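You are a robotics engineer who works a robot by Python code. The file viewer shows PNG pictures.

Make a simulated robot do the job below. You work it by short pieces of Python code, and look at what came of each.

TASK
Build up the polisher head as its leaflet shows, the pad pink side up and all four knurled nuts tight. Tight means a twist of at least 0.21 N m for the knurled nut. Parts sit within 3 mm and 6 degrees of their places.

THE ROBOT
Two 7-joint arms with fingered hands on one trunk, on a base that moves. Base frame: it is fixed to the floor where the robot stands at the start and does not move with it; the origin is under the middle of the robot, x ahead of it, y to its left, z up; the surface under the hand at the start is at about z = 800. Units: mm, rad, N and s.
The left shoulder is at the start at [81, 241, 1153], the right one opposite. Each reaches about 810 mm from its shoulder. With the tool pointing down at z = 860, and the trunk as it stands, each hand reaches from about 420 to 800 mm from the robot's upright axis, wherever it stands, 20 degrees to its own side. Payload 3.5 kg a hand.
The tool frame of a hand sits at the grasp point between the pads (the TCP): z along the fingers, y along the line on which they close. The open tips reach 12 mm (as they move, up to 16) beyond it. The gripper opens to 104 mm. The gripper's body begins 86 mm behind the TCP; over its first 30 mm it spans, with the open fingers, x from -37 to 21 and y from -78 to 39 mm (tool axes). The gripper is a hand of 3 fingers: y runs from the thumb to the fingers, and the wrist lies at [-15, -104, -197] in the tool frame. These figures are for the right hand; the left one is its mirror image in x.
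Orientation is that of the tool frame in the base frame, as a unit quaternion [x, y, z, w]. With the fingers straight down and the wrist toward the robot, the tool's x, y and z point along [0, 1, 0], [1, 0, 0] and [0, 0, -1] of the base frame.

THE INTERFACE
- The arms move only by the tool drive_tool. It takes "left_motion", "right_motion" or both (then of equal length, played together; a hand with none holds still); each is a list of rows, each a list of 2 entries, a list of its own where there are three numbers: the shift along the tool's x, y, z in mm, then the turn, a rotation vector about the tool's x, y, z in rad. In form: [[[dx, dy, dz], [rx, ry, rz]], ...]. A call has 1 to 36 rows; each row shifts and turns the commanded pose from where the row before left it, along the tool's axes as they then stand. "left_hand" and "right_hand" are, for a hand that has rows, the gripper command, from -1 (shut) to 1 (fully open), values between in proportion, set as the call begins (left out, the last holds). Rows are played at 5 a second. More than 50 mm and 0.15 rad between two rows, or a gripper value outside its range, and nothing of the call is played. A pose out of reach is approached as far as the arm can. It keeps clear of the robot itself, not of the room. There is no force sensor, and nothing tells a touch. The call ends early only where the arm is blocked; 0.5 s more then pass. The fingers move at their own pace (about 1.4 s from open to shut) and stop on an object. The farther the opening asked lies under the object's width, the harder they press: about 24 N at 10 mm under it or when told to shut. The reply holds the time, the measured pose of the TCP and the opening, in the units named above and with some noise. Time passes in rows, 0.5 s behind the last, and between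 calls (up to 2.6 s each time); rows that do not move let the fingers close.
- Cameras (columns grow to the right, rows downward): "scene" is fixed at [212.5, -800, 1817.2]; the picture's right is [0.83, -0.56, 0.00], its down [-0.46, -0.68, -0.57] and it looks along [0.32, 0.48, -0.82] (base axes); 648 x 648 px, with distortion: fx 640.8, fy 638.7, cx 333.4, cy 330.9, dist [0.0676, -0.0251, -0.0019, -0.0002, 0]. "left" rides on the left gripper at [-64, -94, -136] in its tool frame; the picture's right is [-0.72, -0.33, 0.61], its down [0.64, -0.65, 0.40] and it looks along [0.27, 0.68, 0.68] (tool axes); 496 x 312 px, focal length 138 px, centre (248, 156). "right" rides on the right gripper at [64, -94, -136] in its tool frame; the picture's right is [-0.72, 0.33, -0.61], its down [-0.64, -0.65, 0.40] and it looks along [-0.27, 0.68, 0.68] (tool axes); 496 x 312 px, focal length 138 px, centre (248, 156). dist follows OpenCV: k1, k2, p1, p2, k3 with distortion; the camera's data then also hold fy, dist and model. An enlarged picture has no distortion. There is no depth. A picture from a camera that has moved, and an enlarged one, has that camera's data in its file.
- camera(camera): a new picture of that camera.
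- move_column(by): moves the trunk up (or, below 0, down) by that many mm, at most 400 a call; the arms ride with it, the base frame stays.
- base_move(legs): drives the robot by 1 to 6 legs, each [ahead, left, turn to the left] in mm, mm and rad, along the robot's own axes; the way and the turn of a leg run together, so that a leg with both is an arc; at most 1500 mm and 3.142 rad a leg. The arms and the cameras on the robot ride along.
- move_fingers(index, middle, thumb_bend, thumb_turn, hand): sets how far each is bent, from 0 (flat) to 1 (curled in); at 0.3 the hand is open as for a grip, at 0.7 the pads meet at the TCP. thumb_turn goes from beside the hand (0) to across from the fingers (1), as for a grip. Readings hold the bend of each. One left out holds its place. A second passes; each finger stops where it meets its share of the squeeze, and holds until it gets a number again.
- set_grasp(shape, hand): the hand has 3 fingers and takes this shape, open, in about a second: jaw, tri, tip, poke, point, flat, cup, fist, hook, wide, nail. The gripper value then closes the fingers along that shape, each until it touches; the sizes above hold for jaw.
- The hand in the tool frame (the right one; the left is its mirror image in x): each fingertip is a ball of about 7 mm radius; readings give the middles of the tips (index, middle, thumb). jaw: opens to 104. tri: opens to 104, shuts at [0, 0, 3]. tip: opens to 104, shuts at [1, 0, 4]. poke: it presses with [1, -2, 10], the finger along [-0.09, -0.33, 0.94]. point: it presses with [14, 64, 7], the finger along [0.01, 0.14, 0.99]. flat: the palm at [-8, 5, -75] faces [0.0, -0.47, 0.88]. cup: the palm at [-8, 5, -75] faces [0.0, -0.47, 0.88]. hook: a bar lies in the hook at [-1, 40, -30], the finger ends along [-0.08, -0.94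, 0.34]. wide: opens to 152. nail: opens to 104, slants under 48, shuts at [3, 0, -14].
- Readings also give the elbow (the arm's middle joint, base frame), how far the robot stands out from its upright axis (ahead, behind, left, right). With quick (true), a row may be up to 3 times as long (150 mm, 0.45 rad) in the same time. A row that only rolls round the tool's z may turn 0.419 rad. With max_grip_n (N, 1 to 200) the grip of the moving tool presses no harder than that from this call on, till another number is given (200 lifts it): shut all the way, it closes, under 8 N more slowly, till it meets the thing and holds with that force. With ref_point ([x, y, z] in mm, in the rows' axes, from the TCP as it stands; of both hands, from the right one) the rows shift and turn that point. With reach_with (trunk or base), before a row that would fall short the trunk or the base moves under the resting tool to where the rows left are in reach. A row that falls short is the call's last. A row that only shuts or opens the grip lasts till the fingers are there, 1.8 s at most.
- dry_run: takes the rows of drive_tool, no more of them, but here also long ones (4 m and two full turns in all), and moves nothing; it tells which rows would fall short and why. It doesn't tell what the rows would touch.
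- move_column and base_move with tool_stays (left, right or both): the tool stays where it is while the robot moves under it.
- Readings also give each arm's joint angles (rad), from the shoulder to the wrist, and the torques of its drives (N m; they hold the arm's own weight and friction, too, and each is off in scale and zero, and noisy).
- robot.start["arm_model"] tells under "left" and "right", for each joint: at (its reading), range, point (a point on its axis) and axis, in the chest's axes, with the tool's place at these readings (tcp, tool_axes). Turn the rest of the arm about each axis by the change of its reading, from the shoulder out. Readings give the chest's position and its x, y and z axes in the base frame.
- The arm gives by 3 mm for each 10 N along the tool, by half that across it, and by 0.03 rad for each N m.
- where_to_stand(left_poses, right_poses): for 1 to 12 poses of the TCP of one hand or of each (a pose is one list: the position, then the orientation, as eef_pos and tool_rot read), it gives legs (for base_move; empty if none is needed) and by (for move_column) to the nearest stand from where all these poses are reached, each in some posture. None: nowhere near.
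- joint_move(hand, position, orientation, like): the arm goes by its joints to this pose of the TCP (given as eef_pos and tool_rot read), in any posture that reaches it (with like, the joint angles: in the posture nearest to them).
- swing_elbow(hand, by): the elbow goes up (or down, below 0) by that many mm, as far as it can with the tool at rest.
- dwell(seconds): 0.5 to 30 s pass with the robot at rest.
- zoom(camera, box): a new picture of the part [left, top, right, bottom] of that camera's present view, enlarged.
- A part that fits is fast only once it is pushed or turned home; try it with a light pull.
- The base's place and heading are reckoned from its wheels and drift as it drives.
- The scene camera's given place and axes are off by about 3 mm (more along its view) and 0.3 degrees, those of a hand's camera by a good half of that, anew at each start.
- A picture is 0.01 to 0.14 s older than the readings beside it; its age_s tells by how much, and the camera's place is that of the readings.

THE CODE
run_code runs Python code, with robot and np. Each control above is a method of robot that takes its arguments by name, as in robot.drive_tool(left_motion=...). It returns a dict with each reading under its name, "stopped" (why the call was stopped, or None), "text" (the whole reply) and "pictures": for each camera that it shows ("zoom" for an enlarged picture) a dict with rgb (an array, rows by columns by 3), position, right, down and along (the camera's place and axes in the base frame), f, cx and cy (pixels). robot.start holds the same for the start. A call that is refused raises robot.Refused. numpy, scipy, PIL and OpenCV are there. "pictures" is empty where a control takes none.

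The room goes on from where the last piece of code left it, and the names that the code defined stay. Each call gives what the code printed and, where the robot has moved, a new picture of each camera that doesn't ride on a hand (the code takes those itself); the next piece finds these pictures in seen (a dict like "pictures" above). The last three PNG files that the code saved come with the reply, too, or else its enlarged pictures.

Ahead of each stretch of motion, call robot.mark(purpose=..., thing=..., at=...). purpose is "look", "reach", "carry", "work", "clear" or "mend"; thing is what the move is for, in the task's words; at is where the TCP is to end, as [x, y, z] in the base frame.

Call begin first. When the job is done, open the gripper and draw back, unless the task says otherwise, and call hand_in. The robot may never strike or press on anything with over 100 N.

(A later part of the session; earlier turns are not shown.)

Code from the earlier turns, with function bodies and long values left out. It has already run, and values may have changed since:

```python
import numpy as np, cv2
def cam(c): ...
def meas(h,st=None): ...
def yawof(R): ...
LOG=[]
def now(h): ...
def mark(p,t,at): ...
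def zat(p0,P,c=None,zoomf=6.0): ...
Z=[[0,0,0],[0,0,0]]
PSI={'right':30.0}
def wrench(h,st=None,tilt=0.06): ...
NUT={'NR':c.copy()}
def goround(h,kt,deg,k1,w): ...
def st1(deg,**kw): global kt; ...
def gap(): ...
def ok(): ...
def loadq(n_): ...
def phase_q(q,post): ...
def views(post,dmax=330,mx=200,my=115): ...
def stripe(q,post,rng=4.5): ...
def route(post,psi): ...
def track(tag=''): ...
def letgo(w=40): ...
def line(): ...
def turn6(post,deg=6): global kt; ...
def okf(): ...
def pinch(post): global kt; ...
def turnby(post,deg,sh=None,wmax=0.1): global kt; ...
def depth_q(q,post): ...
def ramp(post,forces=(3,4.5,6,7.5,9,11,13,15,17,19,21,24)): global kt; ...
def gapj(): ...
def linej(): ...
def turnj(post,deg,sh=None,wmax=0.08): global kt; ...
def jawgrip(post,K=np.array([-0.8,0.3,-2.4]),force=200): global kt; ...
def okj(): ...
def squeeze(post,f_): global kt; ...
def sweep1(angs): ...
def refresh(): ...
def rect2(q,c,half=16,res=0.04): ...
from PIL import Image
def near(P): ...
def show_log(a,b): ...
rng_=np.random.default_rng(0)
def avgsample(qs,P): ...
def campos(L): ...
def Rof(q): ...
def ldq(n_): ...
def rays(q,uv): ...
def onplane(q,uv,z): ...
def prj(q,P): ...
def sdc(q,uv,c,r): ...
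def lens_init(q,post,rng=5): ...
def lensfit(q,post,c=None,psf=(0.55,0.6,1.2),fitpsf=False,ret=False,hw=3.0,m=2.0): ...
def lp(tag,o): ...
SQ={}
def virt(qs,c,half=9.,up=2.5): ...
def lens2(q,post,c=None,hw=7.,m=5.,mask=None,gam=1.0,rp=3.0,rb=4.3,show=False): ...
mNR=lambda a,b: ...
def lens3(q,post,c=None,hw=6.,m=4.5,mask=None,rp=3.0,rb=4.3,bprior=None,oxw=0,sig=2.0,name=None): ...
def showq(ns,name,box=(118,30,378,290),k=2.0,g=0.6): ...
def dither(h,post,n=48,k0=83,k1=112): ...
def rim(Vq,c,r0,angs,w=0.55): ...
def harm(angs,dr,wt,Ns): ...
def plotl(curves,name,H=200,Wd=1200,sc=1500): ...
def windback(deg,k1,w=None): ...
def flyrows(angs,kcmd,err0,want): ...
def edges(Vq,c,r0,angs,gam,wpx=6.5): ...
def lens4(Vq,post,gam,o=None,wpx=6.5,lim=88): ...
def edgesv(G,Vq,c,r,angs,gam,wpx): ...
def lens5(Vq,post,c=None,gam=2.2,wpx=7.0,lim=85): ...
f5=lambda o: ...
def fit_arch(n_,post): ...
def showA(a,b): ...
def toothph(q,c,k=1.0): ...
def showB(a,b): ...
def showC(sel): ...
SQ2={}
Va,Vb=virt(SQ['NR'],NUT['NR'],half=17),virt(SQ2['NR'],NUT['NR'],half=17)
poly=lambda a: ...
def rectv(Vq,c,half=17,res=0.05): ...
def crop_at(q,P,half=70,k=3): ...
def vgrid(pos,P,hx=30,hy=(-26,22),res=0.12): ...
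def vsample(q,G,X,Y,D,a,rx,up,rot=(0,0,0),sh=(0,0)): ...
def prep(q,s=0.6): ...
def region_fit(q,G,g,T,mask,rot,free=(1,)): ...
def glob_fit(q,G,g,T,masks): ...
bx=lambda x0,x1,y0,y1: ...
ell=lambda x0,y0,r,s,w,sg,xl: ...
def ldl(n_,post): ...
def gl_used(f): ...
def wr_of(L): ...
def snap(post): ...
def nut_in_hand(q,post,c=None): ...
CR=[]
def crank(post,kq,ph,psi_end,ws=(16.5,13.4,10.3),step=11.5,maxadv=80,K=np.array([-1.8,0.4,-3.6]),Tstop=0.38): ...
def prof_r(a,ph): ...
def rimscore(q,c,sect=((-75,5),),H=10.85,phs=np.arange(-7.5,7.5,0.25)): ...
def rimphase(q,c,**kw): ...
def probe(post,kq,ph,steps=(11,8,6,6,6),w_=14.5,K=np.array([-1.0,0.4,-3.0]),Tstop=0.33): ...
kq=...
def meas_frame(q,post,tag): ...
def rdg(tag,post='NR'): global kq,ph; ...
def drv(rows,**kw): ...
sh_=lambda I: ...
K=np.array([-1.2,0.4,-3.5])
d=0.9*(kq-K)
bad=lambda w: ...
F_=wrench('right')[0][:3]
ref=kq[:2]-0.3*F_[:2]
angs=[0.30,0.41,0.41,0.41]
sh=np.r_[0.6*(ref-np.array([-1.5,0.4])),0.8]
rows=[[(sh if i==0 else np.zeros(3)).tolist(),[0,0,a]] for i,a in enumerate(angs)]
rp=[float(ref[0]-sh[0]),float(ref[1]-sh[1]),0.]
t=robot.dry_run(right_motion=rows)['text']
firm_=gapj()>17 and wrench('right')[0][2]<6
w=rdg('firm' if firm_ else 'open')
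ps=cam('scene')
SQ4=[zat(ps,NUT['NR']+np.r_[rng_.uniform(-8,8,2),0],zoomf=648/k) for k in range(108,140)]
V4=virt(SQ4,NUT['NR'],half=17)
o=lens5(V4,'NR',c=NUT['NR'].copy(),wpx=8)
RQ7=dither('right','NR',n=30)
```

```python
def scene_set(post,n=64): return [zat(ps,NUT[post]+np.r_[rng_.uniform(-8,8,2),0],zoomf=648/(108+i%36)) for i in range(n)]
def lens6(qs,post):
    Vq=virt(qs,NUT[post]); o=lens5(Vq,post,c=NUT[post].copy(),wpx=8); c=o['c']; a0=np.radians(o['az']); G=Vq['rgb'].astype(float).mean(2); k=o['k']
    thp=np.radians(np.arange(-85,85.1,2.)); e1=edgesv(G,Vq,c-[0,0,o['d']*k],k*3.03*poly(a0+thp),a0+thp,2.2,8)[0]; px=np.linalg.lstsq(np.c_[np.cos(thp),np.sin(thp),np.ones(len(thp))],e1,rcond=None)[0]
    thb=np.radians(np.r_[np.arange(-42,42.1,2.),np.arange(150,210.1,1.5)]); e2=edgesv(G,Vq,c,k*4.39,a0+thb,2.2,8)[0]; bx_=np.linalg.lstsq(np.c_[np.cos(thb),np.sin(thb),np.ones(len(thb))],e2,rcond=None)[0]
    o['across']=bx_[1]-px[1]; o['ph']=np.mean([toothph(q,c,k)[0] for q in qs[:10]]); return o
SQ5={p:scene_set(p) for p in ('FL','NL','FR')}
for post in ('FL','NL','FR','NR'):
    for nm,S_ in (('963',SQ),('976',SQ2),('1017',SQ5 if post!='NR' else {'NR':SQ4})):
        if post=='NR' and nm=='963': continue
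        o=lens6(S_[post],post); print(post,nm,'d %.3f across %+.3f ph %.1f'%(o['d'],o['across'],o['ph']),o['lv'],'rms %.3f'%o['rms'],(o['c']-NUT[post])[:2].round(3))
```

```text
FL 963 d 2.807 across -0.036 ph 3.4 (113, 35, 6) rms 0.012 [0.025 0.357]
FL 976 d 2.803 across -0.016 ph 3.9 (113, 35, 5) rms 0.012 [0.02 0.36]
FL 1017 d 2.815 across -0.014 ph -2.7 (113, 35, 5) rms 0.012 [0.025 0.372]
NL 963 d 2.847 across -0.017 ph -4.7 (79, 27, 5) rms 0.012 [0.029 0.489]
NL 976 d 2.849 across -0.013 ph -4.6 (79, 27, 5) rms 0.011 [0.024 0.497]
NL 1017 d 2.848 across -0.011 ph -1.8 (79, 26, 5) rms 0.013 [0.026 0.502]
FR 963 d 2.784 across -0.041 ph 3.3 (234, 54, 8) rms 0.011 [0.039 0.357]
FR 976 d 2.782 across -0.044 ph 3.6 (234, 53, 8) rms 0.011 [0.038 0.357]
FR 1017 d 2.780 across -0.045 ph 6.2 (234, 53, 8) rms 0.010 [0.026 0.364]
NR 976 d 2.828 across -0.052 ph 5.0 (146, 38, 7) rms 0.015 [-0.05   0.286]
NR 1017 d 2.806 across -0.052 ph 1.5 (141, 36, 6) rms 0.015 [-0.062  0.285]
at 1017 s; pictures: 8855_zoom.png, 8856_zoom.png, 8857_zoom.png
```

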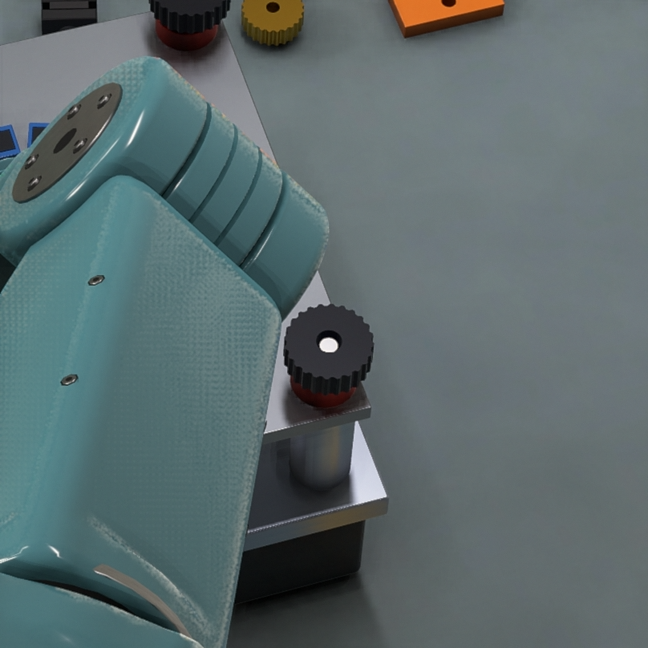

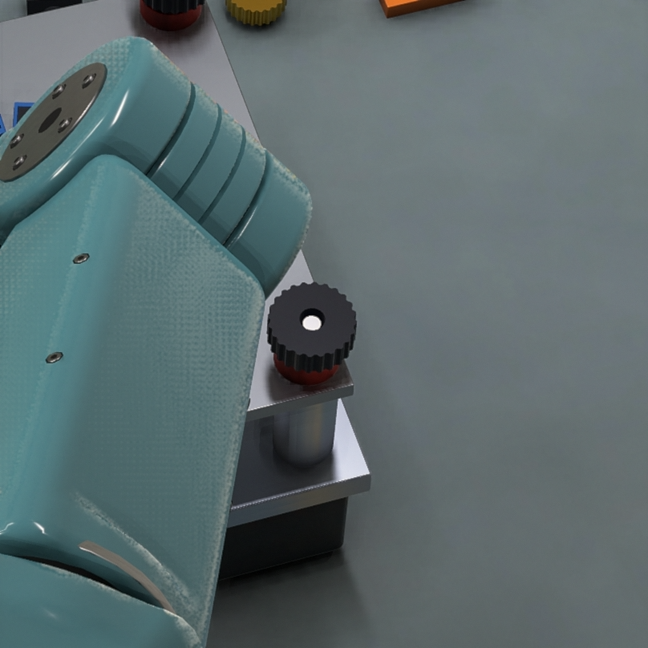

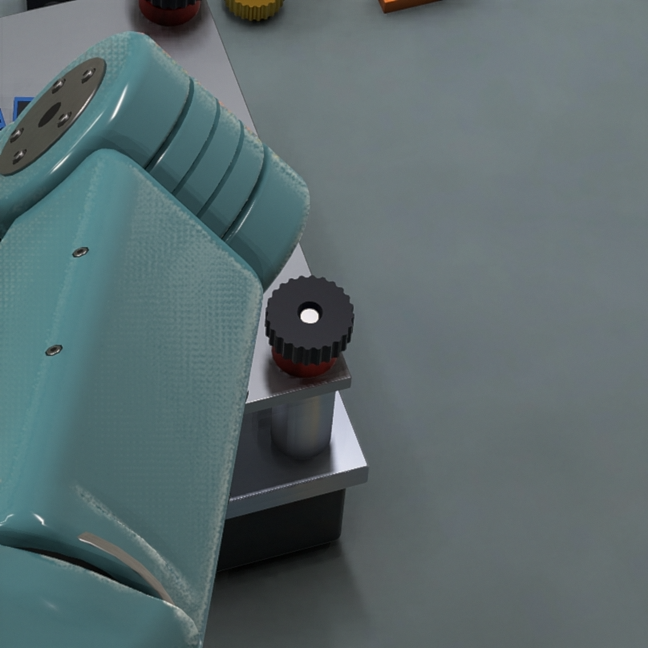

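```python
import time, inspect
def logline(st):
    try:
        P=np.array(st['right_eef_pos']); 
        near=min(NUT,key=lambda p:np.linalg.norm(NUT[p][:2]-P[:2]))
        if np.linalg.norm(NUT[near][:2]-P[:2])>25 or P[2]>975: return None
        w=wrench('right',st)[0]; t=st['right_fingertips']; g=(t[0][1]+t[1][1])/2-t[2][1]-15
        _,R=meas('right',st)
        return '%6.1f %s %s yaw%5.0f w%4.1f g%4.1f I%3.0f,%3.0f,%2.0f M%3.0f,%3.0f,%2.0f T%3.0f,%3.0f,%2.0f z%5.1f F%5.1f %5.1f %5.1f T%5.2f %s'%(st['clock'],near,st['right_shape'][:3],yawof(R),st['right_gripper_width'],g,*t[0],*t[1],*t[2],P[2],w[0],w[1],w[2],w[5],st['stopped'] or '')
    except Exception as e:
        return 'err %s'%e
L=[l for l in (logline(s) for s in LOG) if l]
print(len(L)); print('\n'.join(L[:130]))
```

```text
-4.4  -5.2 T 0.46 
 343.4 NR jaw yaw  129 w17.9 g18.7 I  6, 18, 4 M-12, 16, 4 T -2,-17, 3 z944.0 F  3.3  -4.1  -4.6 T 0.39 
 343.9 NR jaw yaw  129 w17.9 g19.7 I  6, 18, 4 M-12, 16, 4 T -1,-18, 3 z943.9 F  3.9  -4.2  -4.6 T 0.36 
 344.4 NR jaw yaw  128 w17.9 g18.4 I  6, 18, 4 M-12, 16, 4 T  0,-16, 4 z943.8 F  4.5  -4.5  -5.0 T 0.33 
 344.9 NR jaw yaw  128 w18.0 g18.4 I  6, 18, 4 M-12, 16, 4 T  0,-16, 4 z943.8 F  5.0  -4.7  -5.3 T 0.30 
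 345.4 NR jaw yaw  128 w18.0 g18.0 I  6, 18, 4 M-12, 15, 4 T  0,-16, 4 z943.8 F  5.1  -4.4  -5.1 T 0.28 
 345.9 NR jaw yaw  128 w18.0 g19.0 I  6, 18, 4 M-12, 15, 4 T  0,-18, 4 z943.8 F  5.4  -4.5  -5.2 T 0.26 
 346.4 NR jaw yaw  128 w18.0 g19.0 I  6, 18, 4 M-12, 15, 4 T  0,-18, 4 z943.8 F  5.7  -4.9  -5.7 T 0.25 
 346.9 NR jaw yaw  128 w18.0 g19.3 I  6, 18, 3 M-12, 15, 4 T  0,-18, 4 z943.8 F  5.7  -4.7  -5.6 T 0.25 
 347.4 NR jaw yaw  128 w17.9 g19.3 I  6, 18, 3 M-12, 15, 4 T  0,-18, 4 z943.9 F  5.9  -4.6  -5.7 T 0.20 
 348.0 NR jaw yaw  128 w17.9 g18.9 I  6, 18, 4 M-12, 15, 4 T  0,-18, 4 z943.8 F  6.0  -4.5  -5.1 T 0.21 
 348.5 NR jaw yaw  128 w17.9 g18.9 I  6, 18, 4 M-12, 15, 4 T  0,-18, 4 z943.8 F  6.0  -4.3  -5.5 T 0.11 
 349.0 NR jaw yaw  128 w17.9 g18.9 I  6, 18, 4 M-12, 15, 4 T  0,-18, 4 z943.8 F  6.0  -4.5  -5.6 T 0.12 
 349.5 NR jaw yaw  128 w18.5 g18.9 I  6, 18, 4 M-12, 15, 4 T  0,-18, 4 z943.8 F  5.8  -4.6  -5.6 T 0.12 
 350.0 NR jaw yaw  128 w18.5 g18.9 I  6, 18, 4 M-12, 15, 4 T  0,-18, 4 z943.8 F  5.9  -5.0  -6.1 T 0.08 
 350.5 NR jaw yaw  128 w18.2 g18.9 I  6, 18, 4 M-12, 15, 4 T  0,-18, 4 z943.8 F  5.5  -4.7  -5.7 T 0.09 
 351.0 NR jaw yaw  128 w18.1 g18.5 I  6, 18, 4 M-12, 15, 4 T -0,-17, 3 z943.9 F  5.2  -4.8  -5.7 T 0.05 
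 360.7 FR jaw yaw  148 w20.1 g20.4 I  6, 19, 4 M-12, 14, 5 T -0,-19, 2 z963.4 F  0.3   0.2  -0.7 T 0.06 
 361.7 FR jaw yaw  148 w20.2 g20.1 I  6, 19, 4 M-11, 14, 4 T -0,-19, 2 z955.6 F  1.2  -0.1  -0.0 T 0.02 
 362.6 FR jaw yaw  148 w18.3 g20.4 I  6, 19, 4 M-12, 14, 5 T -0,-19, 2 z948.7 F  0.6   0.2   3.0 T-0.12 
 366.5 FR jaw yaw  -45 w18.4 g19.6 I  6, 19, 4 M-11, 14, 4 T  1,-18, 2 z948.9 F -0.3  -1.6   2.9 T-0.08 
 370.6 FR jaw yaw  148 w44.0 g46.0 I  6, 30, 5 M-11, 30, 3 T  0,-31, 3 z946.3 F -0.4  -0.1   0.0 T 0.01 
 375.0 FR jaw yaw  -45 w20.5 g19.2 I  7, 16, 4 M-11, 17, 3 T  1,-18, 2 z945.1 F -1.7  -2.8   1.9 T 0.05 
 379.1 FR jaw yaw  148 w47.1 g45.4 I  6, 30, 4 M-11, 30, 3 T -0,-31, 4 z944.8 F -0.3  -0.3  -0.1 T 0.02 
 383.5 FR jaw yaw  -45 w21.0 g18.4 I  7, 14, 3 M-11, 17, 3 T  2,-18, 1 z945.5 F -1.3  -2.5  -0.0 T 0.02 
 387.9 FR jaw yaw  154 w46.0 g45.7 I  6, 30, 5 M-12, 30, 4 T  0,-31, 3 z945.7 F  0.3   0.6   0.2 T-0.06 
 392.9 FR jaw yaw  -47 w20.3 g19.6 I  6, 17, 4 M-11, 14, 3 T  1,-19, 1 z945.2 F -0.8  -2.6  -0.3 T-0.03 
 397.3 FR jaw yaw  154 w45.6 g46.8 I  5, 30, 4 M-11, 30, 4 T -1,-32, 3 z946.2 F -0.1   1.0   0.3 T-0.03 
 401.7 FR jaw yaw  -47 w19.6 g19.1 I  6, 18, 4 M-12, 16, 4 T  0,-17, 2 z946.4 F -1.3  -7.1  -3.6 T 0.04 
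 406.2 FR jaw yaw  154 w46.7 g44.6 I  6, 30, 4 M-10, 30, 4 T -0,-30, 3 z945.2 F -0.2   0.6   0.5 T-0.03 
 406.7 FR jaw yaw  154 w46.7 g44.6 I  6, 30, 4 M-10, 30, 4 T -0,-30, 3 z945.2 F  0.1   0.2  -0.0 T 0.05 
 411.4 FR jaw yaw   -5 w16.5 g18.5 I  4, 16, 4 M-11, 15, 4 T -0,-18, 2 z944.3 F  1.7  -5.3  -0.6 T 0.25 
 412.6 FR jaw yaw  -27 w16.6 g18.8 I  6, 17, 4 M-11, 15, 4 T -2,-18, 2 z944.5 F -3.2  -9.8  -2.2 T 0.16 
 413.1 FR jaw yaw  -27 w16.6 g18.8 I  6, 17, 4 M-11, 15, 4 T -2,-18, 2 z944.5 F -3.5 -10.7  -3.1 T 0.18 
 413.6 FR jaw yaw  -27 w16.6 g19.0 I  6, 17, 4 M-11, 15, 4 T -0,-18, 2 z944.6 F -3.2 -10.6  -3.3 T 0.17 
 414.4 FR jaw yaw  -33 w16.1 g19.6 I  5, 16, 4 M-11, 15, 4 T -3,-19, 3 z944.6 F  3.4  -2.4   0.1 T 0.37 
 415.4 FR jaw yaw  -42 w16.1 g19.6 I  5, 16, 4 M-11, 15, 4 T -3,-19, 3 z944.4 F  2.4  -1.9   2.4 T 0.31 
 415.9 FR jaw yaw  -42 w16.4 g19.6 I  5, 16, 4 M-11, 15, 4 T -3,-19, 3 z944.4 F  2.6  -2.2   2.1 T 0.35 
 416.4 FR jaw yaw  -42 w16.4 g19.6 I  5, 16, 4 M-11, 15, 4 T -3,-19, 3 z944.4 F  2.8  -2.3   2.3 T 0.35 
 417.6 FR jaw yaw  -53 w12.5 g 5.5 I  1, 10, 3 M-11, 11, 2 T  9,-10, 1 z945.4 F -6.8  -7.4  -1.6 T 0.01 
 418.1 FR jaw yaw  -53 w11.3 g 4.5 I  6, 10, 3 M-12, 12, 3 T 10, -9, 0 z943.7 F -5.7  -6.0  -2.1 T-0.07 
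 418.6 FR jaw yaw  -53 w11.3 g 4.6 I  6, 10, 3 M-12, 12, 3 T 10, -9, 0 z943.7 F -6.0  -5.9  -2.3 T-0.12 
 419.9 FR jaw yaw  -53 w46.2 g48.8 I  5, 30, 4 M-12, 31, 4 T -0,-33, 3 z943.0 F -0.0   0.2   0.2 T-0.05 
 422.3 FR jaw yaw  -15 w45.4 g47.0 I  6, 31, 3 M-12, 31, 4 T  0,-31, 3 z942.7 F  0.8   0.4   0.3 T 0.07 
 424.0 FR jaw yaw  -15 w21.0 g20.3 I  6, 18, 4 M-12, 15, 3 T  0,-19, 3 z942.4 F -1.3   0.7  -2.5 T 0.04 
 424.9 FR jaw yaw  -24 w17.9 g18.2 I  7, 17, 4 M-11, 14, 2 T -2,-18, 3 z943.3 F -2.9   2.8  -2.7 T 0.14 
 425.4 FR jaw yaw  -25 w17.7 g18.0 I  7, 17, 4 M-11, 14, 4 T -2,-18, 3 z943.4 F -3.2   0.8  -4.0 T 0.13 
 425.9 FR jaw yaw  -25 w17.8 g19.1 I  7, 17, 4 M-11, 15, 3 T -2,-18, 4 z943.3 F -1.0   1.2  -3.4 T 0.13 
 427.7 FR jaw yaw  -35 w17.8 g17.4 I  5, 17, 3 M-10, 13, 3 T -3,-17, 3 z942.1 F  0.9   2.7  -2.7 T 0.22 
 428.2 FR jaw yaw  -35 w17.9 g18.0 I  5, 17, 3 M-10, 13, 3 T -0,-18, 3 z942.0 F  1.4   2.6  -3.4 T 0.30 
 428.7 FR jaw yaw  -35 w17.8 g18.0 I  5, 17, 3 M-10, 13, 3 T -0,-18, 3 z941.9 F  1.7   2.8  -2.9 T 0.29 
 526.8 NL jaw yaw -160 w18.6 g20.1 I  7, 17, 4 M-11, 14, 4 T  1,-20, 3 z962.5 F  0.3   0.7  -0.0 T 0.09 
 527.8 NL jaw yaw -160 w18.5 g20.1 I  7, 17, 4 M-11, 14, 4 T  1,-20, 3 z960.4 F -0.5   0.1  -0.5 T-0.03 
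 528.9 NL jaw yaw -160 w17.8 g16.2 I  6, 16, 3 M-11, 12, 3 T  0,-17, 3 z955.6 F -0.4  -0.4   0.5 T-0.03 
 529.9 NL jaw yaw -160 w16.8 g14.9 I  6, 15, 2 M-12, 11, 3 T  0,-17, 3 z946.3 F -2.2   2.4   5.4 T 0.06 
 533.8 NL jaw yaw    3 w15.2 g14.1 I  6, 16, 4 M-12, 11, 3 T  1,-16, 3 z947.1 F  1.5   2.1   3.0 T-0.02 
 538.2 NL jaw yaw -147 w45.5 g45.8 I  6, 31, 4 M-10, 30, 4 T  0,-31, 3 z946.3 F -0.2  -0.4  -0.1 T 0.06 
 542.9 NL jaw yaw    2 w17.9 g19.7 I  7, 16, 4 M-11, 16, 4 T  1,-19, 3 z945.2 F -1.9  -3.7  -3.1 T 0.04 
 547.1 NL jaw yaw -147 w46.2 g46.6 I  6, 30, 4 M-11, 30, 5 T -0,-32, 3 z945.2 F -0.4   1.0   0.4 T-0.06 
 551.7 NL jaw yaw    3 w21.1 g19.6 I  5, 19, 5 M-11, 16, 4 T -0,-17, 2 z945.5 F  1.3  -3.0  -1.8 T 0.11 
 555.9 NL jaw yaw -147 w46.3 g46.4 I  6, 31, 4 M-11, 31, 4 T -0,-31, 3 z946.7 F -0.5  -0.2   0.1 T-0.01 
 561.0 NL jaw yaw    3 w18.5 g19.5 I  6, 16, 5 M-11, 17, 4 T  0,-18, 2 z946.0 F -3.6  -2.9  -2.2 T 0.00 
 565.3 NL jaw yaw -147 w46.2 g46.5 I  6, 30, 4 M-11, 30, 4 T -0,-32, 3 z945.9 F  0.2   0.3   0.6 T-0.07 
 570.3 NL jaw yaw    3 w20.2 g20.2 I  6, 19, 4 M-10, 16, 5 T  0,-18, 3 z944.1 F -0.8  -3.1  -1.1 T 0.08 
 574.5 NL jaw yaw -147 w46.0 g46.0 I  6, 30, 4 M-11, 30, 5 T  0,-31, 4 z943.1 F -0.4  -0.1   0.4 T 0.01 
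 578.8 NL jaw yaw   75 w 9.1 g 3.9 I  7, 13, 5 M-11, 10, 4 T-11, -7,-1 z948.2 F  2.7   5.5  19.4 T 0.15 
 580.9 NL jaw yaw   74 w 0.6 g-24.1 I  5,  4, 2 M-11,  3, 3 T -2, 13,-7 z956.0 F  0.4 -12.2   1.4 T-0.15 
 582.7 NL jaw yaw  110 w45.5 g46.0 I  6, 30, 4 M-11, 30, 5 T -0,-31, 3 z961.8 F -0.0   0.1  -0.2 T 0.06 
 584.1 NL jaw yaw  140 w45.5 g46.0 I  6, 30, 4 M-11, 30, 5 T -0,-31, 3 z942.4 F  0.1   0.3   0.8 T 0.02 
 586.7 NL jaw yaw  115 w17.0 g11.3 I  7, 13, 3 M-11, 10, 2 T  4,-14, 1 z944.1 F -6.2   5.7   6.4 T 0.10 
 589.7 NL jaw yaw  135 w45.8 g45.6 I  6, 30, 4 M-10, 30, 4 T  2,-31, 4 z944.8 F -0.1   0.1  -0.6 T-0.05 
 590.2 NL jaw yaw  135 w45.8 g45.6 I  6, 30, 4 M-10, 30, 4 T  2,-31, 4 z941.7 F -0.7   0.5   1.2 T 0.02 
 591.6 NL jaw yaw  135 w15.5 g12.1 I  6, 14, 4 M-10, 11, 2 T -2,-14, 2 z942.7 F  5.4  -2.0   3.8 T 0.04 
 593.6 NL jaw yaw  110 w13.6 g13.5 I  6, 14, 6 M-10, 11, 2 T -3,-16, 3 z941.7 F  2.6  -1.7   2.3 T 0.05 
 596.7 NL jaw yaw   75 w12.3 g15.3 I  6, 15, 5 M-12, 12, 4 T -0,-17, 3 z942.1 F  0.8  -1.1   6.1 T-0.10 
 599.0 NL jaw yaw   40 w10.8 g15.9 I  6, 13, 5 M-11, 12, 5 T -2,-19, 3 z941.9 F  2.6   2.7  -0.0 T 0.14 
 600.1 NL jaw yaw   27 w10.8 g15.9 I  6, 13, 5 M-12, 12, 5 T -2,-19, 3 z942.0 F -1.9  -1.7  -1.4 T 0.11
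at 1017 s; pictures: none, as the robot has not moved
```

```python
def tsel(a,b,skipopen=True):
    out=[]; prev=None
    for l in L:
        t=float(l[:6])
        if a<=t<=b:
            w=float(l.split(' w')[1][:5].split()[0]) if True else 0
            op=w>30
            if op and prev and skipopen: continue
            prev=op; out.append(l)
    return '\n'.join(out)
print(tsel(0,343.5)); print(); print(tsel(600,695))
```

```text
Traceback (most recent call last):
  File "code463", line 11, in <module>
    print(tsel(0,343.5)); print(); print(tsel(600,695))
          ~~~~^^^^^^^^^
  File "code463", line 6, in tsel
    w=float(l.split(' w')[1][:5].split()[0]) if True else 0
      ~~~~~^^^^^^^^^^^^^^^^^^^^^^^^^^^^^^^^^
ValueError: could not convert string to float: 'id'
at 1017 s; pictures: none, as the robot has not moved
```

```python
print(tsel(828,922))
```

```text
828.8 NL tip yaw   74 w22.3 g 9.2 I  1, 13, 4 M -8, -3,-48 T  1,-19, 2 z945.0 F  0.4  -1.1  10.7 T-0.07 
 829.9 NL tip yaw   74 w40.0 g25.4 I  0, 27, 4 M -9, -4,-47 T  1,-29, 3 z941.2 F -0.3   0.4   0.8 T 0.05 
 833.4 NL tip yaw   70 w18.5 g 6.3 I  1, 12, 4 M -8, -2,-54 T -1,-16, 3 z942.6 F -1.1  -1.2   3.9 T 0.05 
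 834.8 NL tip yaw   70 w40.2 g25.2 I -0, 27, 4 M -9, -4,-48 T  0,-28, 3 z942.0 F -0.0  -0.1  -0.2 T-0.02 
 838.3 NL tip yaw   84 w22.6 g11.2 I  0, 18, 4 M -9, -4,-51 T -0,-20, 3 z942.5 F  0.2  -1.5  -1.0 T-0.02 
 839.0 NL tip yaw   84 w20.8 g11.5 I -1, 17, 4 M -8, -2,-57 T -0,-19, 3 z942.6 F -0.3   0.4   1.2 T-0.01 
 839.7 NL tip yaw   84 w20.4 g 6.8 I  1, 15, 3 M -8, -2,-59 T  1,-16, 2 z942.5 F  0.9  -1.3   2.7 T-0.01 
 841.1 NL tip yaw   84 w37.9 g21.4 I  0, 25, 4 M -8, -5,-48 T  1,-26, 3 z943.1 F  0.0   0.5  -0.0 T-0.02 
 843.9 NL tip yaw  102 w21.7 g 3.0 I  2, 13, 2 M -9, -4,-49 T -2,-13, 1 z944.5 F 11.4  -1.8   7.5 T-0.02 
 845.0 NL tip yaw  103 w34.9 g21.5 I -0, 25, 4 M -9, -4,-47 T  0,-26, 3 z941.0 F  0.0  -0.8  -0.6 T-0.02 
 847.7 NL tip yaw  163 w19.8 g 7.1 I -0, 16, 3 M -9, -3,-56 T  1,-16, 3 z943.9 F -0.4  -2.0   0.2 T 0.03 
 849.3 NL tip yaw  163 w37.0 g21.7 I -0, 25, 4 M -9, -3,-48 T  0,-26, 2 z942.4 F -0.0   0.2   0.1 T-0.02 
 851.2 NL tip yaw  162 w25.5 g10.6 I  2, 17, 3 M -9, -4,-52 T  0,-19, 2 z940.8 F  1.9   1.2  -1.8 T-0.08 
 852.2 NL tip yaw  162 w23.1 g11.6 I  1, 17, 3 M -8, -2,-58 T -1,-19, 3 z941.1 F -0.2   0.4  -1.8 T 0.02 
 854.1 NL tip yaw  117 w19.2 g 7.2 I -0, 14, 2 M -8, -2,-58 T  3,-16, 2 z941.9 F  1.4   2.4   0.4 T 0.16 
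 855.6 NL tip yaw  117 w36.8 g20.7 I  0, 25, 4 M -9, -4,-47 T  1,-25, 2 z943.0 F  0.1  -0.2  -0.1 T-0.02 
 861.3 NR tip yaw  112 w20.9 g 0.8 I  3, 12, 2 M -8, -3,-53 T -7,-12, 1 z941.8 F  8.7  -1.1   1.3 T 0.10 
 862.7 NR tip yaw  112 w36.6 g20.5 I  0, 25, 4 M -8, -3,-47 T -1,-25, 3 z942.5 F  0.1   0.1   0.1 T-0.00 
 864.2 NR tip yaw  112 w24.7 g12.9 I  0, 18, 3 M -8, -2,-52 T  0,-20, 3 z942.6 F  0.6   0.3  -0.3 T 0.05 
 864.8 NR tip yaw  112 w24.5 g 9.9 I  0, 15, 3 M -8, -3,-55 T -1,-19, 2 z942.5 F  0.4   0.8   0.6 T-0.02 
 865.6 NR tip yaw  112 w21.9 g 8.2 I -0, 14, 2 M -8, -2,-58 T -0,-17, 2 z942.6 F  0.4  -0.3  -0.1 T 0.01 
 867.1 NR tip yaw  112 w33.4 g21.3 I -0, 25, 4 M -8, -4,-48 T -1,-26, 3 z942.5 F -0.0   0.3   0.4 T-0.04 
 877.0 NR jaw yaw  139 w19.6 g21.1 I  6, 16, 4 M-11, 13, 5 T -0,-22, 3 z944.3 F  0.1  -0.5   0.1 T-0.05 
 878.4 NR jaw yaw  129 w11.7 g10.1 I  7, 12, 4 M-11, 10, 2 T -6,-14, 2 z945.6 F  2.9   0.9   2.9 T-0.00 
 879.8 NR jaw yaw  129 w40.8 g42.7 I  7, 28, 4 M-12, 29, 3 T  0,-29, 3 z942.8 F -0.4  -0.0  -0.3 T 0.01 
 882.8 NR jaw yaw -136 w17.3 g16.9 I  6, 15, 4 M-11, 14, 3 T -0,-17, 3 z943.8 F  0.6   0.4   0.4 T 0.03 
 884.1 NR jaw yaw -136 w40.8 g41.8 I  7, 28, 4 M-11, 28, 4 T -1,-29, 3 z943.7 F -0.1   0.1  -0.2 T 0.03 
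 886.0 NR jaw yaw -136 w20.9 g24.1 I  6, 19, 4 M-11, 14, 4 T  0,-22, 3 z944.2 F -0.2  -1.2   0.3 T 0.02 
 886.9 NR jaw yaw -136 w18.9 g19.3 I  6, 16, 4 M-11, 14, 2 T -1,-19, 4 z944.0 F  2.3   0.3  -2.5 T 0.07 
 888.8 NR jaw yaw  164 w17.2 g18.3 I  5, 15, 4 M-11, 13, 3 T -1,-19, 4 z943.5 F  3.5   1.0  -1.1 T 0.12 
 889.8 NR jaw yaw  155 w12.0 g 9.4 I  8, 12, 3 M-10,  9, 3 T -4,-14, 3 z945.0 F  7.5   0.4   1.0 T 0.05 
 891.2 NR jaw yaw  155 w42.3 g43.2 I  6, 28, 4 M-11, 28, 4 T  0,-30, 3 z943.4 F  0.1  -0.0  -0.1 T-0.02 
 893.8 NR jaw yaw -136 w23.0 g20.0 I  7, 17, 3 M-11, 17, 3 T  1,-18, 2 z943.7 F -2.7   1.6   0.2 T-0.04 
 895.1 NR jaw yaw -136 w43.3 g44.9 I  7, 29, 4 M-11, 30, 5 T -0,-31, 3 z943.1 F  0.2   0.5   0.2 T 0.01 
 902.8 FR jaw yaw  100 w19.7 g20.4 I  6, 16, 4 M-11, 16, 4 T -0,-20, 4 z944.8 F -0.7  -0.6  -0.8 T-0.09 
 903.6 FR jaw yaw  100 w18.2 g20.2 I  6, 16, 4 M-11, 16, 4 T  0,-20, 3 z944.8 F -1.5  -0.2  -1.3 T-0.01 
 904.9 FR jaw yaw   90 w18.0 g19.5 I  6, 15, 4 M-11, 16, 4 T -2,-19, 3 z943.5 F -2.9   0.5   2.8 T 0.06 
 906.2 FR jaw yaw   80 w16.5 g18.0 I  7, 12, 4 M-12, 15, 4 T -2,-19, 3 z943.4 F -2.8   2.1   3.2 T 0.17 
 907.6 FR jaw yaw   80 w41.5 g41.8 I  6, 28, 5 M-11, 28, 4 T -0,-29, 3 z941.5 F  0.2  -0.1  -0.5 T-0.04 
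 909.5 FR jaw yaw   80 w20.8 g20.7 I  6, 17, 3 M-11, 17, 4 T -1,-19, 4 z943.3 F -0.4  -0.5  -0.9 T-0.05 
 910.3 FR jaw yaw   80 w17.2 g15.4 I  7, 16, 4 M-11, 14, 3 T -1,-15, 4 z944.1 F -1.5   1.6  -0.4 T 0.01 
 911.7 FR jaw yaw   80 w40.7 g42.3 I  6, 29, 4 M-11, 28, 4 T  0,-29, 4 z944.5 F  0.3   0.2   0.1 T-0.01 
 913.7 FR jaw yaw   80 w20.1 g19.2 I  5, 17, 4 M-11, 13, 3 T -0,-19, 4 z940.6 F -0.0  -1.3  -0.9 T-0.05 
 914.5 FR jaw yaw   80 w18.6 g19.2 I  5, 17, 4 M-11, 13, 3 T -0,-19, 4 z940.7 F -0.4  -1.2  -1.1 T-0.03 
 915.8 FR jaw yaw   68 w18.3 g19.0 I  6, 15, 4 M-11, 13, 3 T -2,-20, 3 z940.7 F -0.4  -0.7  -1.2 T 0.06 
 916.4 FR jaw yaw   68 w16.4 g16.7 I  7, 14, 4 M-11, 12, 3 T -1,-19, 3 z942.2 F  1.3   0.2  -0.6 T 0.13 
 917.5 FR jaw yaw   60 w16.0 g16.8 I  7, 14, 4 M-11, 13, 4 T -3,-18, 1 z942.5 F  0.6  -1.1  -3.8 T 0.28 
 918.4 FR jaw yaw   52 w15.7 g18.0 I  6, 15, 4 M-11, 13, 4 T -2,-19, 3 z942.6 F  1.3   0.0  -2.8 T 0.40 
 918.9 FR jaw yaw   52 w15.7 g17.7 I  6, 15, 4 M-11, 13, 4 T -2,-19, 3 z942.6 F  2.3  -0.5  -3.0 T 0.33 
 919.4 FR jaw yaw   52 w15.7 g17.4 I  6, 15, 4 M-11, 12, 4 T -1,-19, 4 z942.6 F  3.1  -0.2  -2.6 T 0.46 
 920.8 FR jaw yaw   52 w44.2 g44.4 I  6, 30, 4 M-11, 29, 5 T -0,-30, 3 z943.5 F -0.1  -0.3  -0.0 T 0.03
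at 1017 s; pictures: none, as the robot has not moved
```

```python
import re
def tsel(a,b):
    out=[]; prev=None
    for l in L:
        try: t=float(l[:6]); w=float(re.search(r'\d w\s*([\d.]+)',l).group(1))
        except Exception: continue
        if a<=t<=b:
            op=w>30
            if op and prev: continue
            prev=op; out.append(l)
    return '\n'.join(out)
print(tsel(280,343.5)); print(); print(tsel(600,695))
```

```text
0.1  -0.8 T-0.11 
 291.3 NR jaw yaw   28 w18.9 g18.7 I  6, 15, 4 M-11, 14, 5 T  1,-19, 4 z944.9 F  2.9  -1.0   2.5 T 0.01 
 295.3 NR jaw yaw -127 w47.0 g45.3 I  6, 30, 4 M-10, 30, 4 T  0,-30, 3 z947.7 F -0.1   0.2  -0.7 T 0.09 
 300.3 NR jaw yaw   28 w21.7 g18.8 I  7, 17, 4 M-10, 19, 4 T  0,-16, 3 z945.1 F  0.4  -3.9   0.9 T 0.07 
 304.4 NR jaw yaw -128 w46.3 g47.5 I  6, 31, 4 M-11, 31, 4 T -0,-32, 3 z946.9 F  0.1   0.2  -0.0 T-0.09 
 308.9 NR jaw yaw   28 w22.9 g19.8 I  6, 18, 3 M-12, 17, 3 T -0,-17, 2 z944.6 F -1.9  -4.7   0.5 T 0.04 
 312.9 NR jaw yaw -128 w45.2 g45.8 I  6, 30, 4 M-11, 31, 4 T -0,-30, 2 z945.9 F -0.3  -0.3  -1.9 T 0.04 
 317.6 NR jaw yaw   28 w20.7 g19.3 I  5, 16, 4 M-11, 17, 4 T -1,-18, 2 z945.3 F  1.4   0.7   3.2 T 0.08 
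 321.4 NR jaw yaw  175 w45.1 g46.5 I  6, 30, 3 M-11, 31, 4 T -0,-31, 4 z944.4 F  0.4   0.3  -0.4 T 0.03 
 324.4 NR jaw yaw  120 w17.6 g18.4 I  6, 14, 4 M-12, 15, 3 T  1,-19, 2 z942.0 F -3.3   0.3  -3.5 T 0.09 
 325.6 NR jaw yaw   95 w17.3 g18.6 I  6, 14, 4 M-12, 15, 3 T  1,-19, 3 z942.7 F -4.3   2.1  -1.6 T 0.10 
 327.1 NR jaw yaw   65 w17.0 g18.6 I  6, 14, 4 M-12, 15, 3 T  1,-19, 3 z943.5 F -3.3   4.2  -0.8 T 0.12 
 328.7 NR jaw yaw   28 w16.5 g17.4 I  5, 12, 4 M-12, 15, 3 T -2,-19, 3 z943.1 F -1.7   4.5  -2.7 T 0.08 
 332.5 NR jaw yaw -175 w46.4 g46.3 I  6, 30, 4 M-11, 30, 5 T  0,-32, 3 z945.1 F  0.3   1.0   1.4 T 0.09 
 336.5 NR jaw yaw  148 w17.5 g20.3 I  5, 15, 4 M-11, 16, 4 T -3,-20, 3 z943.9 F  0.3   3.2  -3.6 T 0.24 
 337.0 NR jaw yaw  148 w17.5 g20.3 I  5, 15, 4 M-11, 16, 4 T -3,-20, 3 z943.9 F  0.1   3.4  -3.1 T 0.24 
 337.5 NR jaw yaw  148 w17.5 g18.8 I  5, 15, 4 M-12, 14, 5 T -2,-19, 2 z943.9 F  0.4   3.7  -2.7 T 0.28 
 338.0 NR jaw yaw  148 w17.4 g18.8 I  5, 15, 4 M-12, 14, 5 T -2,-19, 2 z943.9 F  0.6   3.6  -3.3 T 0.25 
 338.6 NR jaw yaw  148 w17.7 g18.3 I  5, 15, 4 M-12, 14, 5 T -1,-19, 3 z943.9 F  1.2   3.7  -3.6 T 0.27 
 339.1 NR jaw yaw  148 w17.6 g18.3 I  5, 15, 4 M-12, 14, 5 T -1,-19, 3 z943.9 F  1.5   3.6  -3.8 T 0.28 
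 339.6 NR jaw yaw  148 w17.7 g18.3 I  5, 15, 4 M-12, 14, 5 T -1,-19, 3 z943.9 F  1.6   3.5  -3.9 T 0.26 
 340.1 NR jaw yaw  148 w17.7 g18.3 I  5, 15, 4 M-12, 14, 5 T  0,-19, 2 z944.6 F  2.5   3.6  -3.6 T 0.33 
 340.6 NR jaw yaw  148 w17.6 g19.0 I  5, 15, 4 M-12, 14, 3 T  1,-19, 3 z944.6 F  2.9   3.6  -3.9 T 0.30 
 341.1 NR jaw yaw  148 w17.5 g18.2 I  5, 15, 4 M-12, 14, 3 T  0,-18, 3 z944.6 F  2.9   3.6  -3.8 T 0.33 
 341.6 NR jaw yaw  148 w17.5 g18.2 I  5, 15, 4 M-12, 14, 3 T  0,-18, 3 z944.6 F  3.0   3.3  -4.1 T 0.31 
 342.9 NR jaw yaw  129 w17.9 g18.7 I  6, 18, 4 M-12, 16, 4 T -2,-17, 3 z944.0 F  4.3  -4.4  -5.2 T 0.46 
 343.4 NR jaw yaw  129 w17.9 g18.7 I  6, 18, 4 M-12, 16, 4 T -2,-17, 3 z944.0 F  3.3  -4.1  -4.6 T 0.39 

 600.1 NL jaw yaw   27 w10.8 g15.9 I  6, 13, 5 M-12, 12, 5 T -2,-19, 3 z942.0 F -1.9  -1.7  -1.4 T 0.11 
 600.6 NL jaw yaw   27 w10.8 g15.9 I  6, 13, 5 M-12, 12, 5 T -2,-19, 3 z942.0 F -2.2  -1.3   0.0 T 0.09 
 601.1 NL jaw yaw   27 w10.8 g13.7 I  6, 13, 5 M-11, 10, 5 T -1,-17, 3 z941.8 F -1.5   0.5   2.5 T-0.09 
 601.6 NL jaw yaw   27 w10.8 g13.7 I  6, 13, 5 M-11, 10, 5 T -1,-17, 3 z941.8 F -1.6   0.1   2.0 T-0.01 
 604.8 NL jaw yaw   69 w45.1 g46.2 I  6, 30, 4 M-11, 31, 4 T  0,-31, 4 z944.8 F  0.1  -0.5  -0.2 T 0.09 
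 608.6 NL jaw yaw   70 w19.3 g19.8 I  8, 17, 4 M-11, 15, 3 T -0,-18, 4 z943.5 F -0.3   3.6  -1.4 T 0.02 
 609.7 NL jaw yaw   58 w18.2 g18.5 I  7, 15, 4 M-10, 14, 3 T -3,-19, 4 z944.0 F -2.3   1.4   0.1 T 0.22 
 610.8 NL jaw yaw   46 w18.2 g19.1 I  7, 16, 4 M-10, 14, 3 T -3,-19, 3 z943.9 F  0.7   2.6  -0.1 T 0.27 
 611.8 NL jaw yaw   35 w16.5 g13.0 I  6, 12, 3 M-12, 12, 3 T -0,-16, 2 z944.7 F  3.0   3.1   1.4 T 0.26 
 615.0 NL jaw yaw   60 w46.4 g46.0 I  6, 30, 5 M-11, 30, 3 T -0,-31, 2 z942.9 F  0.2   1.5   0.8 T 0.06 
 617.2 NL jaw yaw   60 w21.3 g19.5 I  5, 16, 4 M-11, 17, 4 T  0,-18, 3 z943.3 F -0.5  -2.1  -0.3 T 0.07 
 618.4 NL jaw yaw   44 w16.3 g13.6 I  6, 13, 3 M-11, 14, 3 T -2,-15, 2 z943.6 F -4.3   2.4  -2.3 T 0.22 
 620.9 NL jaw yaw   66 w46.7 g46.1 I  6, 30, 4 M-10, 31, 4 T -1,-31, 2 z944.8 F -0.2  -1.2  -1.2 T 0.13 
 622.7 NL jaw yaw   66 w22.5 g18.0 I  6, 16, 3 M-11, 15, 4 T  0,-18, 2 z944.7 F -1.4   0.7   0.5 T-0.02 
 624.0 NL jaw yaw   42 w14.8 g 9.9 I  8, 10, 3 M-10, 10, 3 T -2,-15, 2 z944.4 F -4.5   3.1   2.2 T 0.04 
 627.8 FL jaw yaw   61 w46.7 g46.4 I  6, 30, 4 M-11, 30, 4 T -0,-31, 3 z949.4 F -0.1  -0.6  -0.5 T 0.04 
 631.3 FL jaw yaw   61 w 9.3 g14.5 I  7, 12, 5 M-11,  8, 5 T  2,-20, 4 z948.2 F -0.6   1.9   9.5 T-0.08 
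 634.5 FL jaw yaw   61 w45.6 g45.8 I  6, 30, 4 M-11, 30, 4 T -0,-31, 3 z944.3 F -0.1  -0.7  -0.8 T-0.09 
 636.1 FL jaw yaw   61 w11.5 g12.1 I  6, 12, 4 M-12, 10, 5 T  1,-16, 3 z945.8 F -1.7   1.3   8.9 T-0.12 
 640.1 FL jaw yaw   75 w45.1 g45.6 I  7, 30, 4 M-11, 30, 4 T  0,-31, 4 z941.0 F -0.1   0.3  -0.0 T-0.06 
 641.9 FL jaw yaw   74 w 7.6 g16.7 I  7, 11, 4 M-11, 12, 5 T  2,-20, 4 z947.9 F -3.4  -4.2  12.8 T-0.12 
 650.6 FL jaw yaw   75 w38.0 g39.5 I  5, 27, 4 M-12, 28, 4 T -0,-27, 4 z943.3 F -0.3   0.6   0.3 T 0.00 
 652.2 FL jaw yaw   75 w20.8 g15.8 I  6, 14, 4 M-11, 15, 3 T  2,-16, 2 z946.0 F -2.8  -0.2   3.5 T-0.08 
 653.7 FL jaw yaw   61 w18.7 g21.5 I  6, 18, 4 M-12, 18, 4 T  0,-19, 2 z943.2 F -2.5   0.6   3.8 T-0.05 
 655.4 FL jaw yaw   61 w18.5 g21.4 I  6, 18, 4 M-12, 18, 4 T  1,-18, 3 z943.4 F -1.6  -0.4   3.5 T-0.05 
 656.0 FL jaw yaw   61 w18.5 g21.4 I  6, 18, 4 M-12, 18, 4 T  1,-18, 3 z943.4 F -1.5   0.5   4.4 T-0.09 
 656.5 FL jaw yaw   61 w18.5 g21.4 I  6, 18, 4 M-12, 18, 4 T  1,-18, 3 z943.3 F -1.2  -0.2   3.4 T-0.05 
 657.1 FL jaw yaw   61 w18.5 g21.4 I  6, 18, 4 M-12, 18, 4 T  1,-18, 3 z943.4 F -1.5   0.6   4.3 T-0.07 
 659.1 FL jaw yaw   47 w18.3 g21.3 I  6, 18, 2 M-11, 16, 4 T -0,-19, 4 z942.7 F  1.7  -1.0   2.1 T 0.03 
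 662.7 FL jaw yaw   33 w18.1 g21.6 I  5, 17, 4 M-11, 16, 4 T  1,-20, 4 z942.0 F -2.4   1.0   3.5 T-0.11 
 664.0 FL jaw yaw   33 w18.1 g21.6 I  5, 17, 4 M-11, 16, 4 T  1,-20, 4 z941.9 F -2.0  -0.5   1.5 T-0.05 
 664.6 FL jaw yaw   33 w18.4 g21.6 I  5, 17, 4 M-11, 16, 4 T  1,-20, 4 z941.7 F -2.1   1.8   4.8 T-0.11 
 665.1 FL jaw yaw   33 w18.2 g21.6 I  5, 17, 4 M-11, 16, 4 T  1,-20, 4 z941.7 F -2.3   0.5   3.1 T-0.04 
 665.7 FL jaw yaw   33 w18.2 g21.6 I  5, 17, 4 M-11, 16, 4 T  1,-20, 4 z941.7 F -2.4   1.0   3.8 T-0.07 
 666.3 FL jaw yaw   33 w18.0 g21.6 I  5, 17, 4 M-11, 16, 4 T  1,-20, 4 z941.6 F -1.2   0.6   2.8 T-0.04 
 666.9 FL jaw yaw   33 w18.0 g21.6 I  5, 17, 4 M-11, 16, 4 T  1,-20, 4 z941.6 F -2.3   0.7   3.4 T-0.11 
 668.1 FL jaw yaw   23 w17.9 g21.6 I  5, 17, 4 M-11, 16, 4 T  1,-20, 4 z942.5 F -1.8   0.4   2.4 T-0.08 
 670.0 FL jaw yaw   13 w17.7 g21.6 I  5, 17, 4 M-11, 16, 4 T  1,-20, 4 z941.9 F -0.4   1.1   2.9 T-0.09 
 671.2 FL jaw yaw   13 w18.5 g14.1 I  6, 15, 3 M-12, 14, 3 T  1,-15, 3 z941.6 F -3.7   5.1   3.8 T-0.08 
 672.6 FL jaw yaw    3 w18.2 g18.3 I  6, 17, 4 M-11, 17, 3 T -1,-17, 3 z941.4 F  1.3   2.3   3.3 T 0.01 
 673.8 FL jaw yaw   -8 w18.7 g16.8 I  6, 16, 2 M-11, 15, 3 T -2,-17, 2 z941.4 F  3.2   3.1   3.7 T 0.06 
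 675.0 FL jaw yaw  -17 w15.2 g17.8 I  7, 16, 4 M-11, 16, 4 T -3,-17, 4 z942.8 F  3.4   2.4   5.2 T 0.04 
 676.7 FL jaw yaw  -17 w14.6 g16.9 I  6, 15, 5 M-12, 15, 4 T -1,-17, 3 z941.9 F  3.9   2.7   4.0 T 0.05 
 678.2 FL jaw yaw  -27 w14.2 g16.1 I  6, 14, 5 M-11, 14, 4 T -2,-17, 4 z942.4 F  4.1   1.5   4.8 T 0.04 
 679.4 FL jaw yaw  -37 w14.4 g18.3 I  6, 15, 4 M-12, 15, 4 T -5,-18, 3 z943.9 F  3.1  -0.5   7.7 T 0.10 
 684.1 FL jaw yaw  -37 w12.8 g15.8 I  6, 14, 4 M-12, 14, 4 T -5,-17, 3 z944.4 F  3.6  -0.1   8.5 T 0.03 
 684.7 FL jaw yaw  -37 w13.2 g17.9 I  6, 14, 4 M-11, 15, 5 T -5,-18, 3 z944.1 F  3.2  -0.6   7.8 T 0.06 
 685.3 FL jaw yaw  -37 w11.9 g14.6 I  7, 13, 4 M-11, 13, 4 T -5,-16, 3 z945.4 F  3.0  -0.7   9.2 T 0.05 
 685.9 FL jaw yaw  -37 w13.6 g17.4 I  8, 15, 4 M-12, 15, 4 T -5,-17, 3 z945.1 F  2.5  -0.7   7.6 T 0.02 
 687.8 FL jaw yaw  -37 w40.5 g44.0 I  6, 29, 4 M-11, 29, 4 T  0,-30, 4 z940.9 F  0.5   0.1   0.6 T 0.06
at 1017 s; pictures: none, as the robot has not moved
```

```python
print(len(CR))
for c in CR:
    print('%.1f ph %.1f'%(c['clock'],c['ph']), 'adv %.1f'%c['adv'] if 'adv' in c else '', 'k',np.round(c['kq'],1),'w',np.round(c['w'][[0,1,2,5]],2))
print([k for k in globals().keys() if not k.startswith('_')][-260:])
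```

```text
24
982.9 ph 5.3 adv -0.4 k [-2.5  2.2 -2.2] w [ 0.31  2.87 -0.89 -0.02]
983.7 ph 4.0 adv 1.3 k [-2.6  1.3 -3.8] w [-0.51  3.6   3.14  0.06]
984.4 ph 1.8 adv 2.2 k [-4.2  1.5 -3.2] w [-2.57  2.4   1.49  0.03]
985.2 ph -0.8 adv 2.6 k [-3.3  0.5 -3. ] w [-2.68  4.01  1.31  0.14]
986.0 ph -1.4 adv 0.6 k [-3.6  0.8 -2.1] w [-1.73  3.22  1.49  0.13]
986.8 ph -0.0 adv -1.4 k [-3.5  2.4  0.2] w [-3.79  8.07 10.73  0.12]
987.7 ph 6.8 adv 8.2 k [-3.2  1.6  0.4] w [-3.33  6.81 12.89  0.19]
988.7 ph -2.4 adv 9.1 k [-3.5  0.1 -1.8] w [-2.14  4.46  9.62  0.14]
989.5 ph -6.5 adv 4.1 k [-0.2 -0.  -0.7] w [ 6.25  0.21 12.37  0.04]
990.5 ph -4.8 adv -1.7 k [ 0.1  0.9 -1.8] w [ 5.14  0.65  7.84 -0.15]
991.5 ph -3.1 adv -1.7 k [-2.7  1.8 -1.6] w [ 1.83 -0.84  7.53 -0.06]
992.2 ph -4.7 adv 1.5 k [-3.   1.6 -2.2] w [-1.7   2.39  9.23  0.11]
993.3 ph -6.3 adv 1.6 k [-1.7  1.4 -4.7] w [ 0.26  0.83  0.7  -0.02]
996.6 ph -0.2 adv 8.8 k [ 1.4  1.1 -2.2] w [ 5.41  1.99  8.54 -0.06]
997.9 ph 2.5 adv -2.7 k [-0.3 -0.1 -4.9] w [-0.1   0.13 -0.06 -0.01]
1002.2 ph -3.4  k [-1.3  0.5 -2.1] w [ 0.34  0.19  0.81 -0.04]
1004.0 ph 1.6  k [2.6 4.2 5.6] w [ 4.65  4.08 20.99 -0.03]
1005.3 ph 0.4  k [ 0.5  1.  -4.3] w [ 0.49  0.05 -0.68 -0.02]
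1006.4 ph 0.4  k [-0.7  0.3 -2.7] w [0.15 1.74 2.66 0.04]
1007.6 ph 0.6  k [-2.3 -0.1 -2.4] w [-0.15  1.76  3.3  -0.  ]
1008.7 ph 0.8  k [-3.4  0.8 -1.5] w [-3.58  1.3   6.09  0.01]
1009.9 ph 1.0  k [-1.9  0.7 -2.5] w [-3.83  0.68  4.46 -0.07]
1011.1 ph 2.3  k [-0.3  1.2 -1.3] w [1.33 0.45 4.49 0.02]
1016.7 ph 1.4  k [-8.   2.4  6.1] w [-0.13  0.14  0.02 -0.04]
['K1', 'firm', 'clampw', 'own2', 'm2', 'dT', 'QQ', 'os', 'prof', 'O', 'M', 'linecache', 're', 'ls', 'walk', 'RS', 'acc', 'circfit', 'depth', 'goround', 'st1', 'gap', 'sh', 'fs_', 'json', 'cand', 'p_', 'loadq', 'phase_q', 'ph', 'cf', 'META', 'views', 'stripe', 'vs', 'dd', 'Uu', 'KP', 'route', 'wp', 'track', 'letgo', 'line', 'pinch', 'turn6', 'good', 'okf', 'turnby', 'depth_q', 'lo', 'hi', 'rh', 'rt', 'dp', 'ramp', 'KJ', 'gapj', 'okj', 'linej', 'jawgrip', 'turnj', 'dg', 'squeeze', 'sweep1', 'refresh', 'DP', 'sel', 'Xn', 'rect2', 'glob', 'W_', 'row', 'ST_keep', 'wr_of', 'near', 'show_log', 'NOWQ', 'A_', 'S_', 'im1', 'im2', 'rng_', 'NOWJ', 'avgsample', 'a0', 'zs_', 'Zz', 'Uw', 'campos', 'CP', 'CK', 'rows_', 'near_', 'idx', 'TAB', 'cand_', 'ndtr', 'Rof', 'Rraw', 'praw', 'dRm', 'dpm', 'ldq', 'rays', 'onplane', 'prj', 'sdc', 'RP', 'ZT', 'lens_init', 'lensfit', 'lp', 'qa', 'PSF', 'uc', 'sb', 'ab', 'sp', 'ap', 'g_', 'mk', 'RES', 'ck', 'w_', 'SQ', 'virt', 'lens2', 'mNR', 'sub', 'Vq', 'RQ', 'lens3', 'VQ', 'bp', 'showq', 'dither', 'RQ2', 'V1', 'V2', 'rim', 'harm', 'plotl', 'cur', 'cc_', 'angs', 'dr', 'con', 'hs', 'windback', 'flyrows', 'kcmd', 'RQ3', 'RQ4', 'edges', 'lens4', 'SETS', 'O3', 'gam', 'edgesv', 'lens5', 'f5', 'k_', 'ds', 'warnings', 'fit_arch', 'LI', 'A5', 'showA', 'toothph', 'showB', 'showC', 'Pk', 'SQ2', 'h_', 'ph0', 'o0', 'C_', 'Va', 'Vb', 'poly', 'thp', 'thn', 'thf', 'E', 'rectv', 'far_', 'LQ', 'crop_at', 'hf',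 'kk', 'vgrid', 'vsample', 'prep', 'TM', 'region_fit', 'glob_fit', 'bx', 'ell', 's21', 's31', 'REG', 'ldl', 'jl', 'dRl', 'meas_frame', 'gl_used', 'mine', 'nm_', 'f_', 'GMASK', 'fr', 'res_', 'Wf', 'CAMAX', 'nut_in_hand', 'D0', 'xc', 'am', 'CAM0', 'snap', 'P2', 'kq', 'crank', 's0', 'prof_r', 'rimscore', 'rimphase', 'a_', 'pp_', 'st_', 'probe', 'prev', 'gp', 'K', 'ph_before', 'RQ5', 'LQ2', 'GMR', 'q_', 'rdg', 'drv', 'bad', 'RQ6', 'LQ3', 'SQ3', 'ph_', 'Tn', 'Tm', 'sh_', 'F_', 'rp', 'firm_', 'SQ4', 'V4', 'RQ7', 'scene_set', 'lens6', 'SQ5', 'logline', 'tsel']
at 1017 s; pictures: none, as the robot has not moved
```

```python
from PIL import Image
ps=cam('scene')
q1=zat(ps,np.array([517.,-267,920]),zoomf=2.6)
q2=zat(ps,NUT['NR']-[0,0,5],zoomf=6)
Image.fromarray(np.hstack([q1['rgb'],q2['rgb']]).astype(np.uint8)).save('/tmp/a1.png')
ims=[CR[i]['q']['rgb'] for i in (0,1,3,6,9,12)]
im=np.vstack([np.hstack(ims[:3]),np.hstack(ims[3:])]); Image.fromarray(im.astype(np.uint8)).save('/tmp/a2.png'); print(im.shape)
```

```text
(624, 1488, 3)
at 1017 s; pictures: a1.png, a2.png
```

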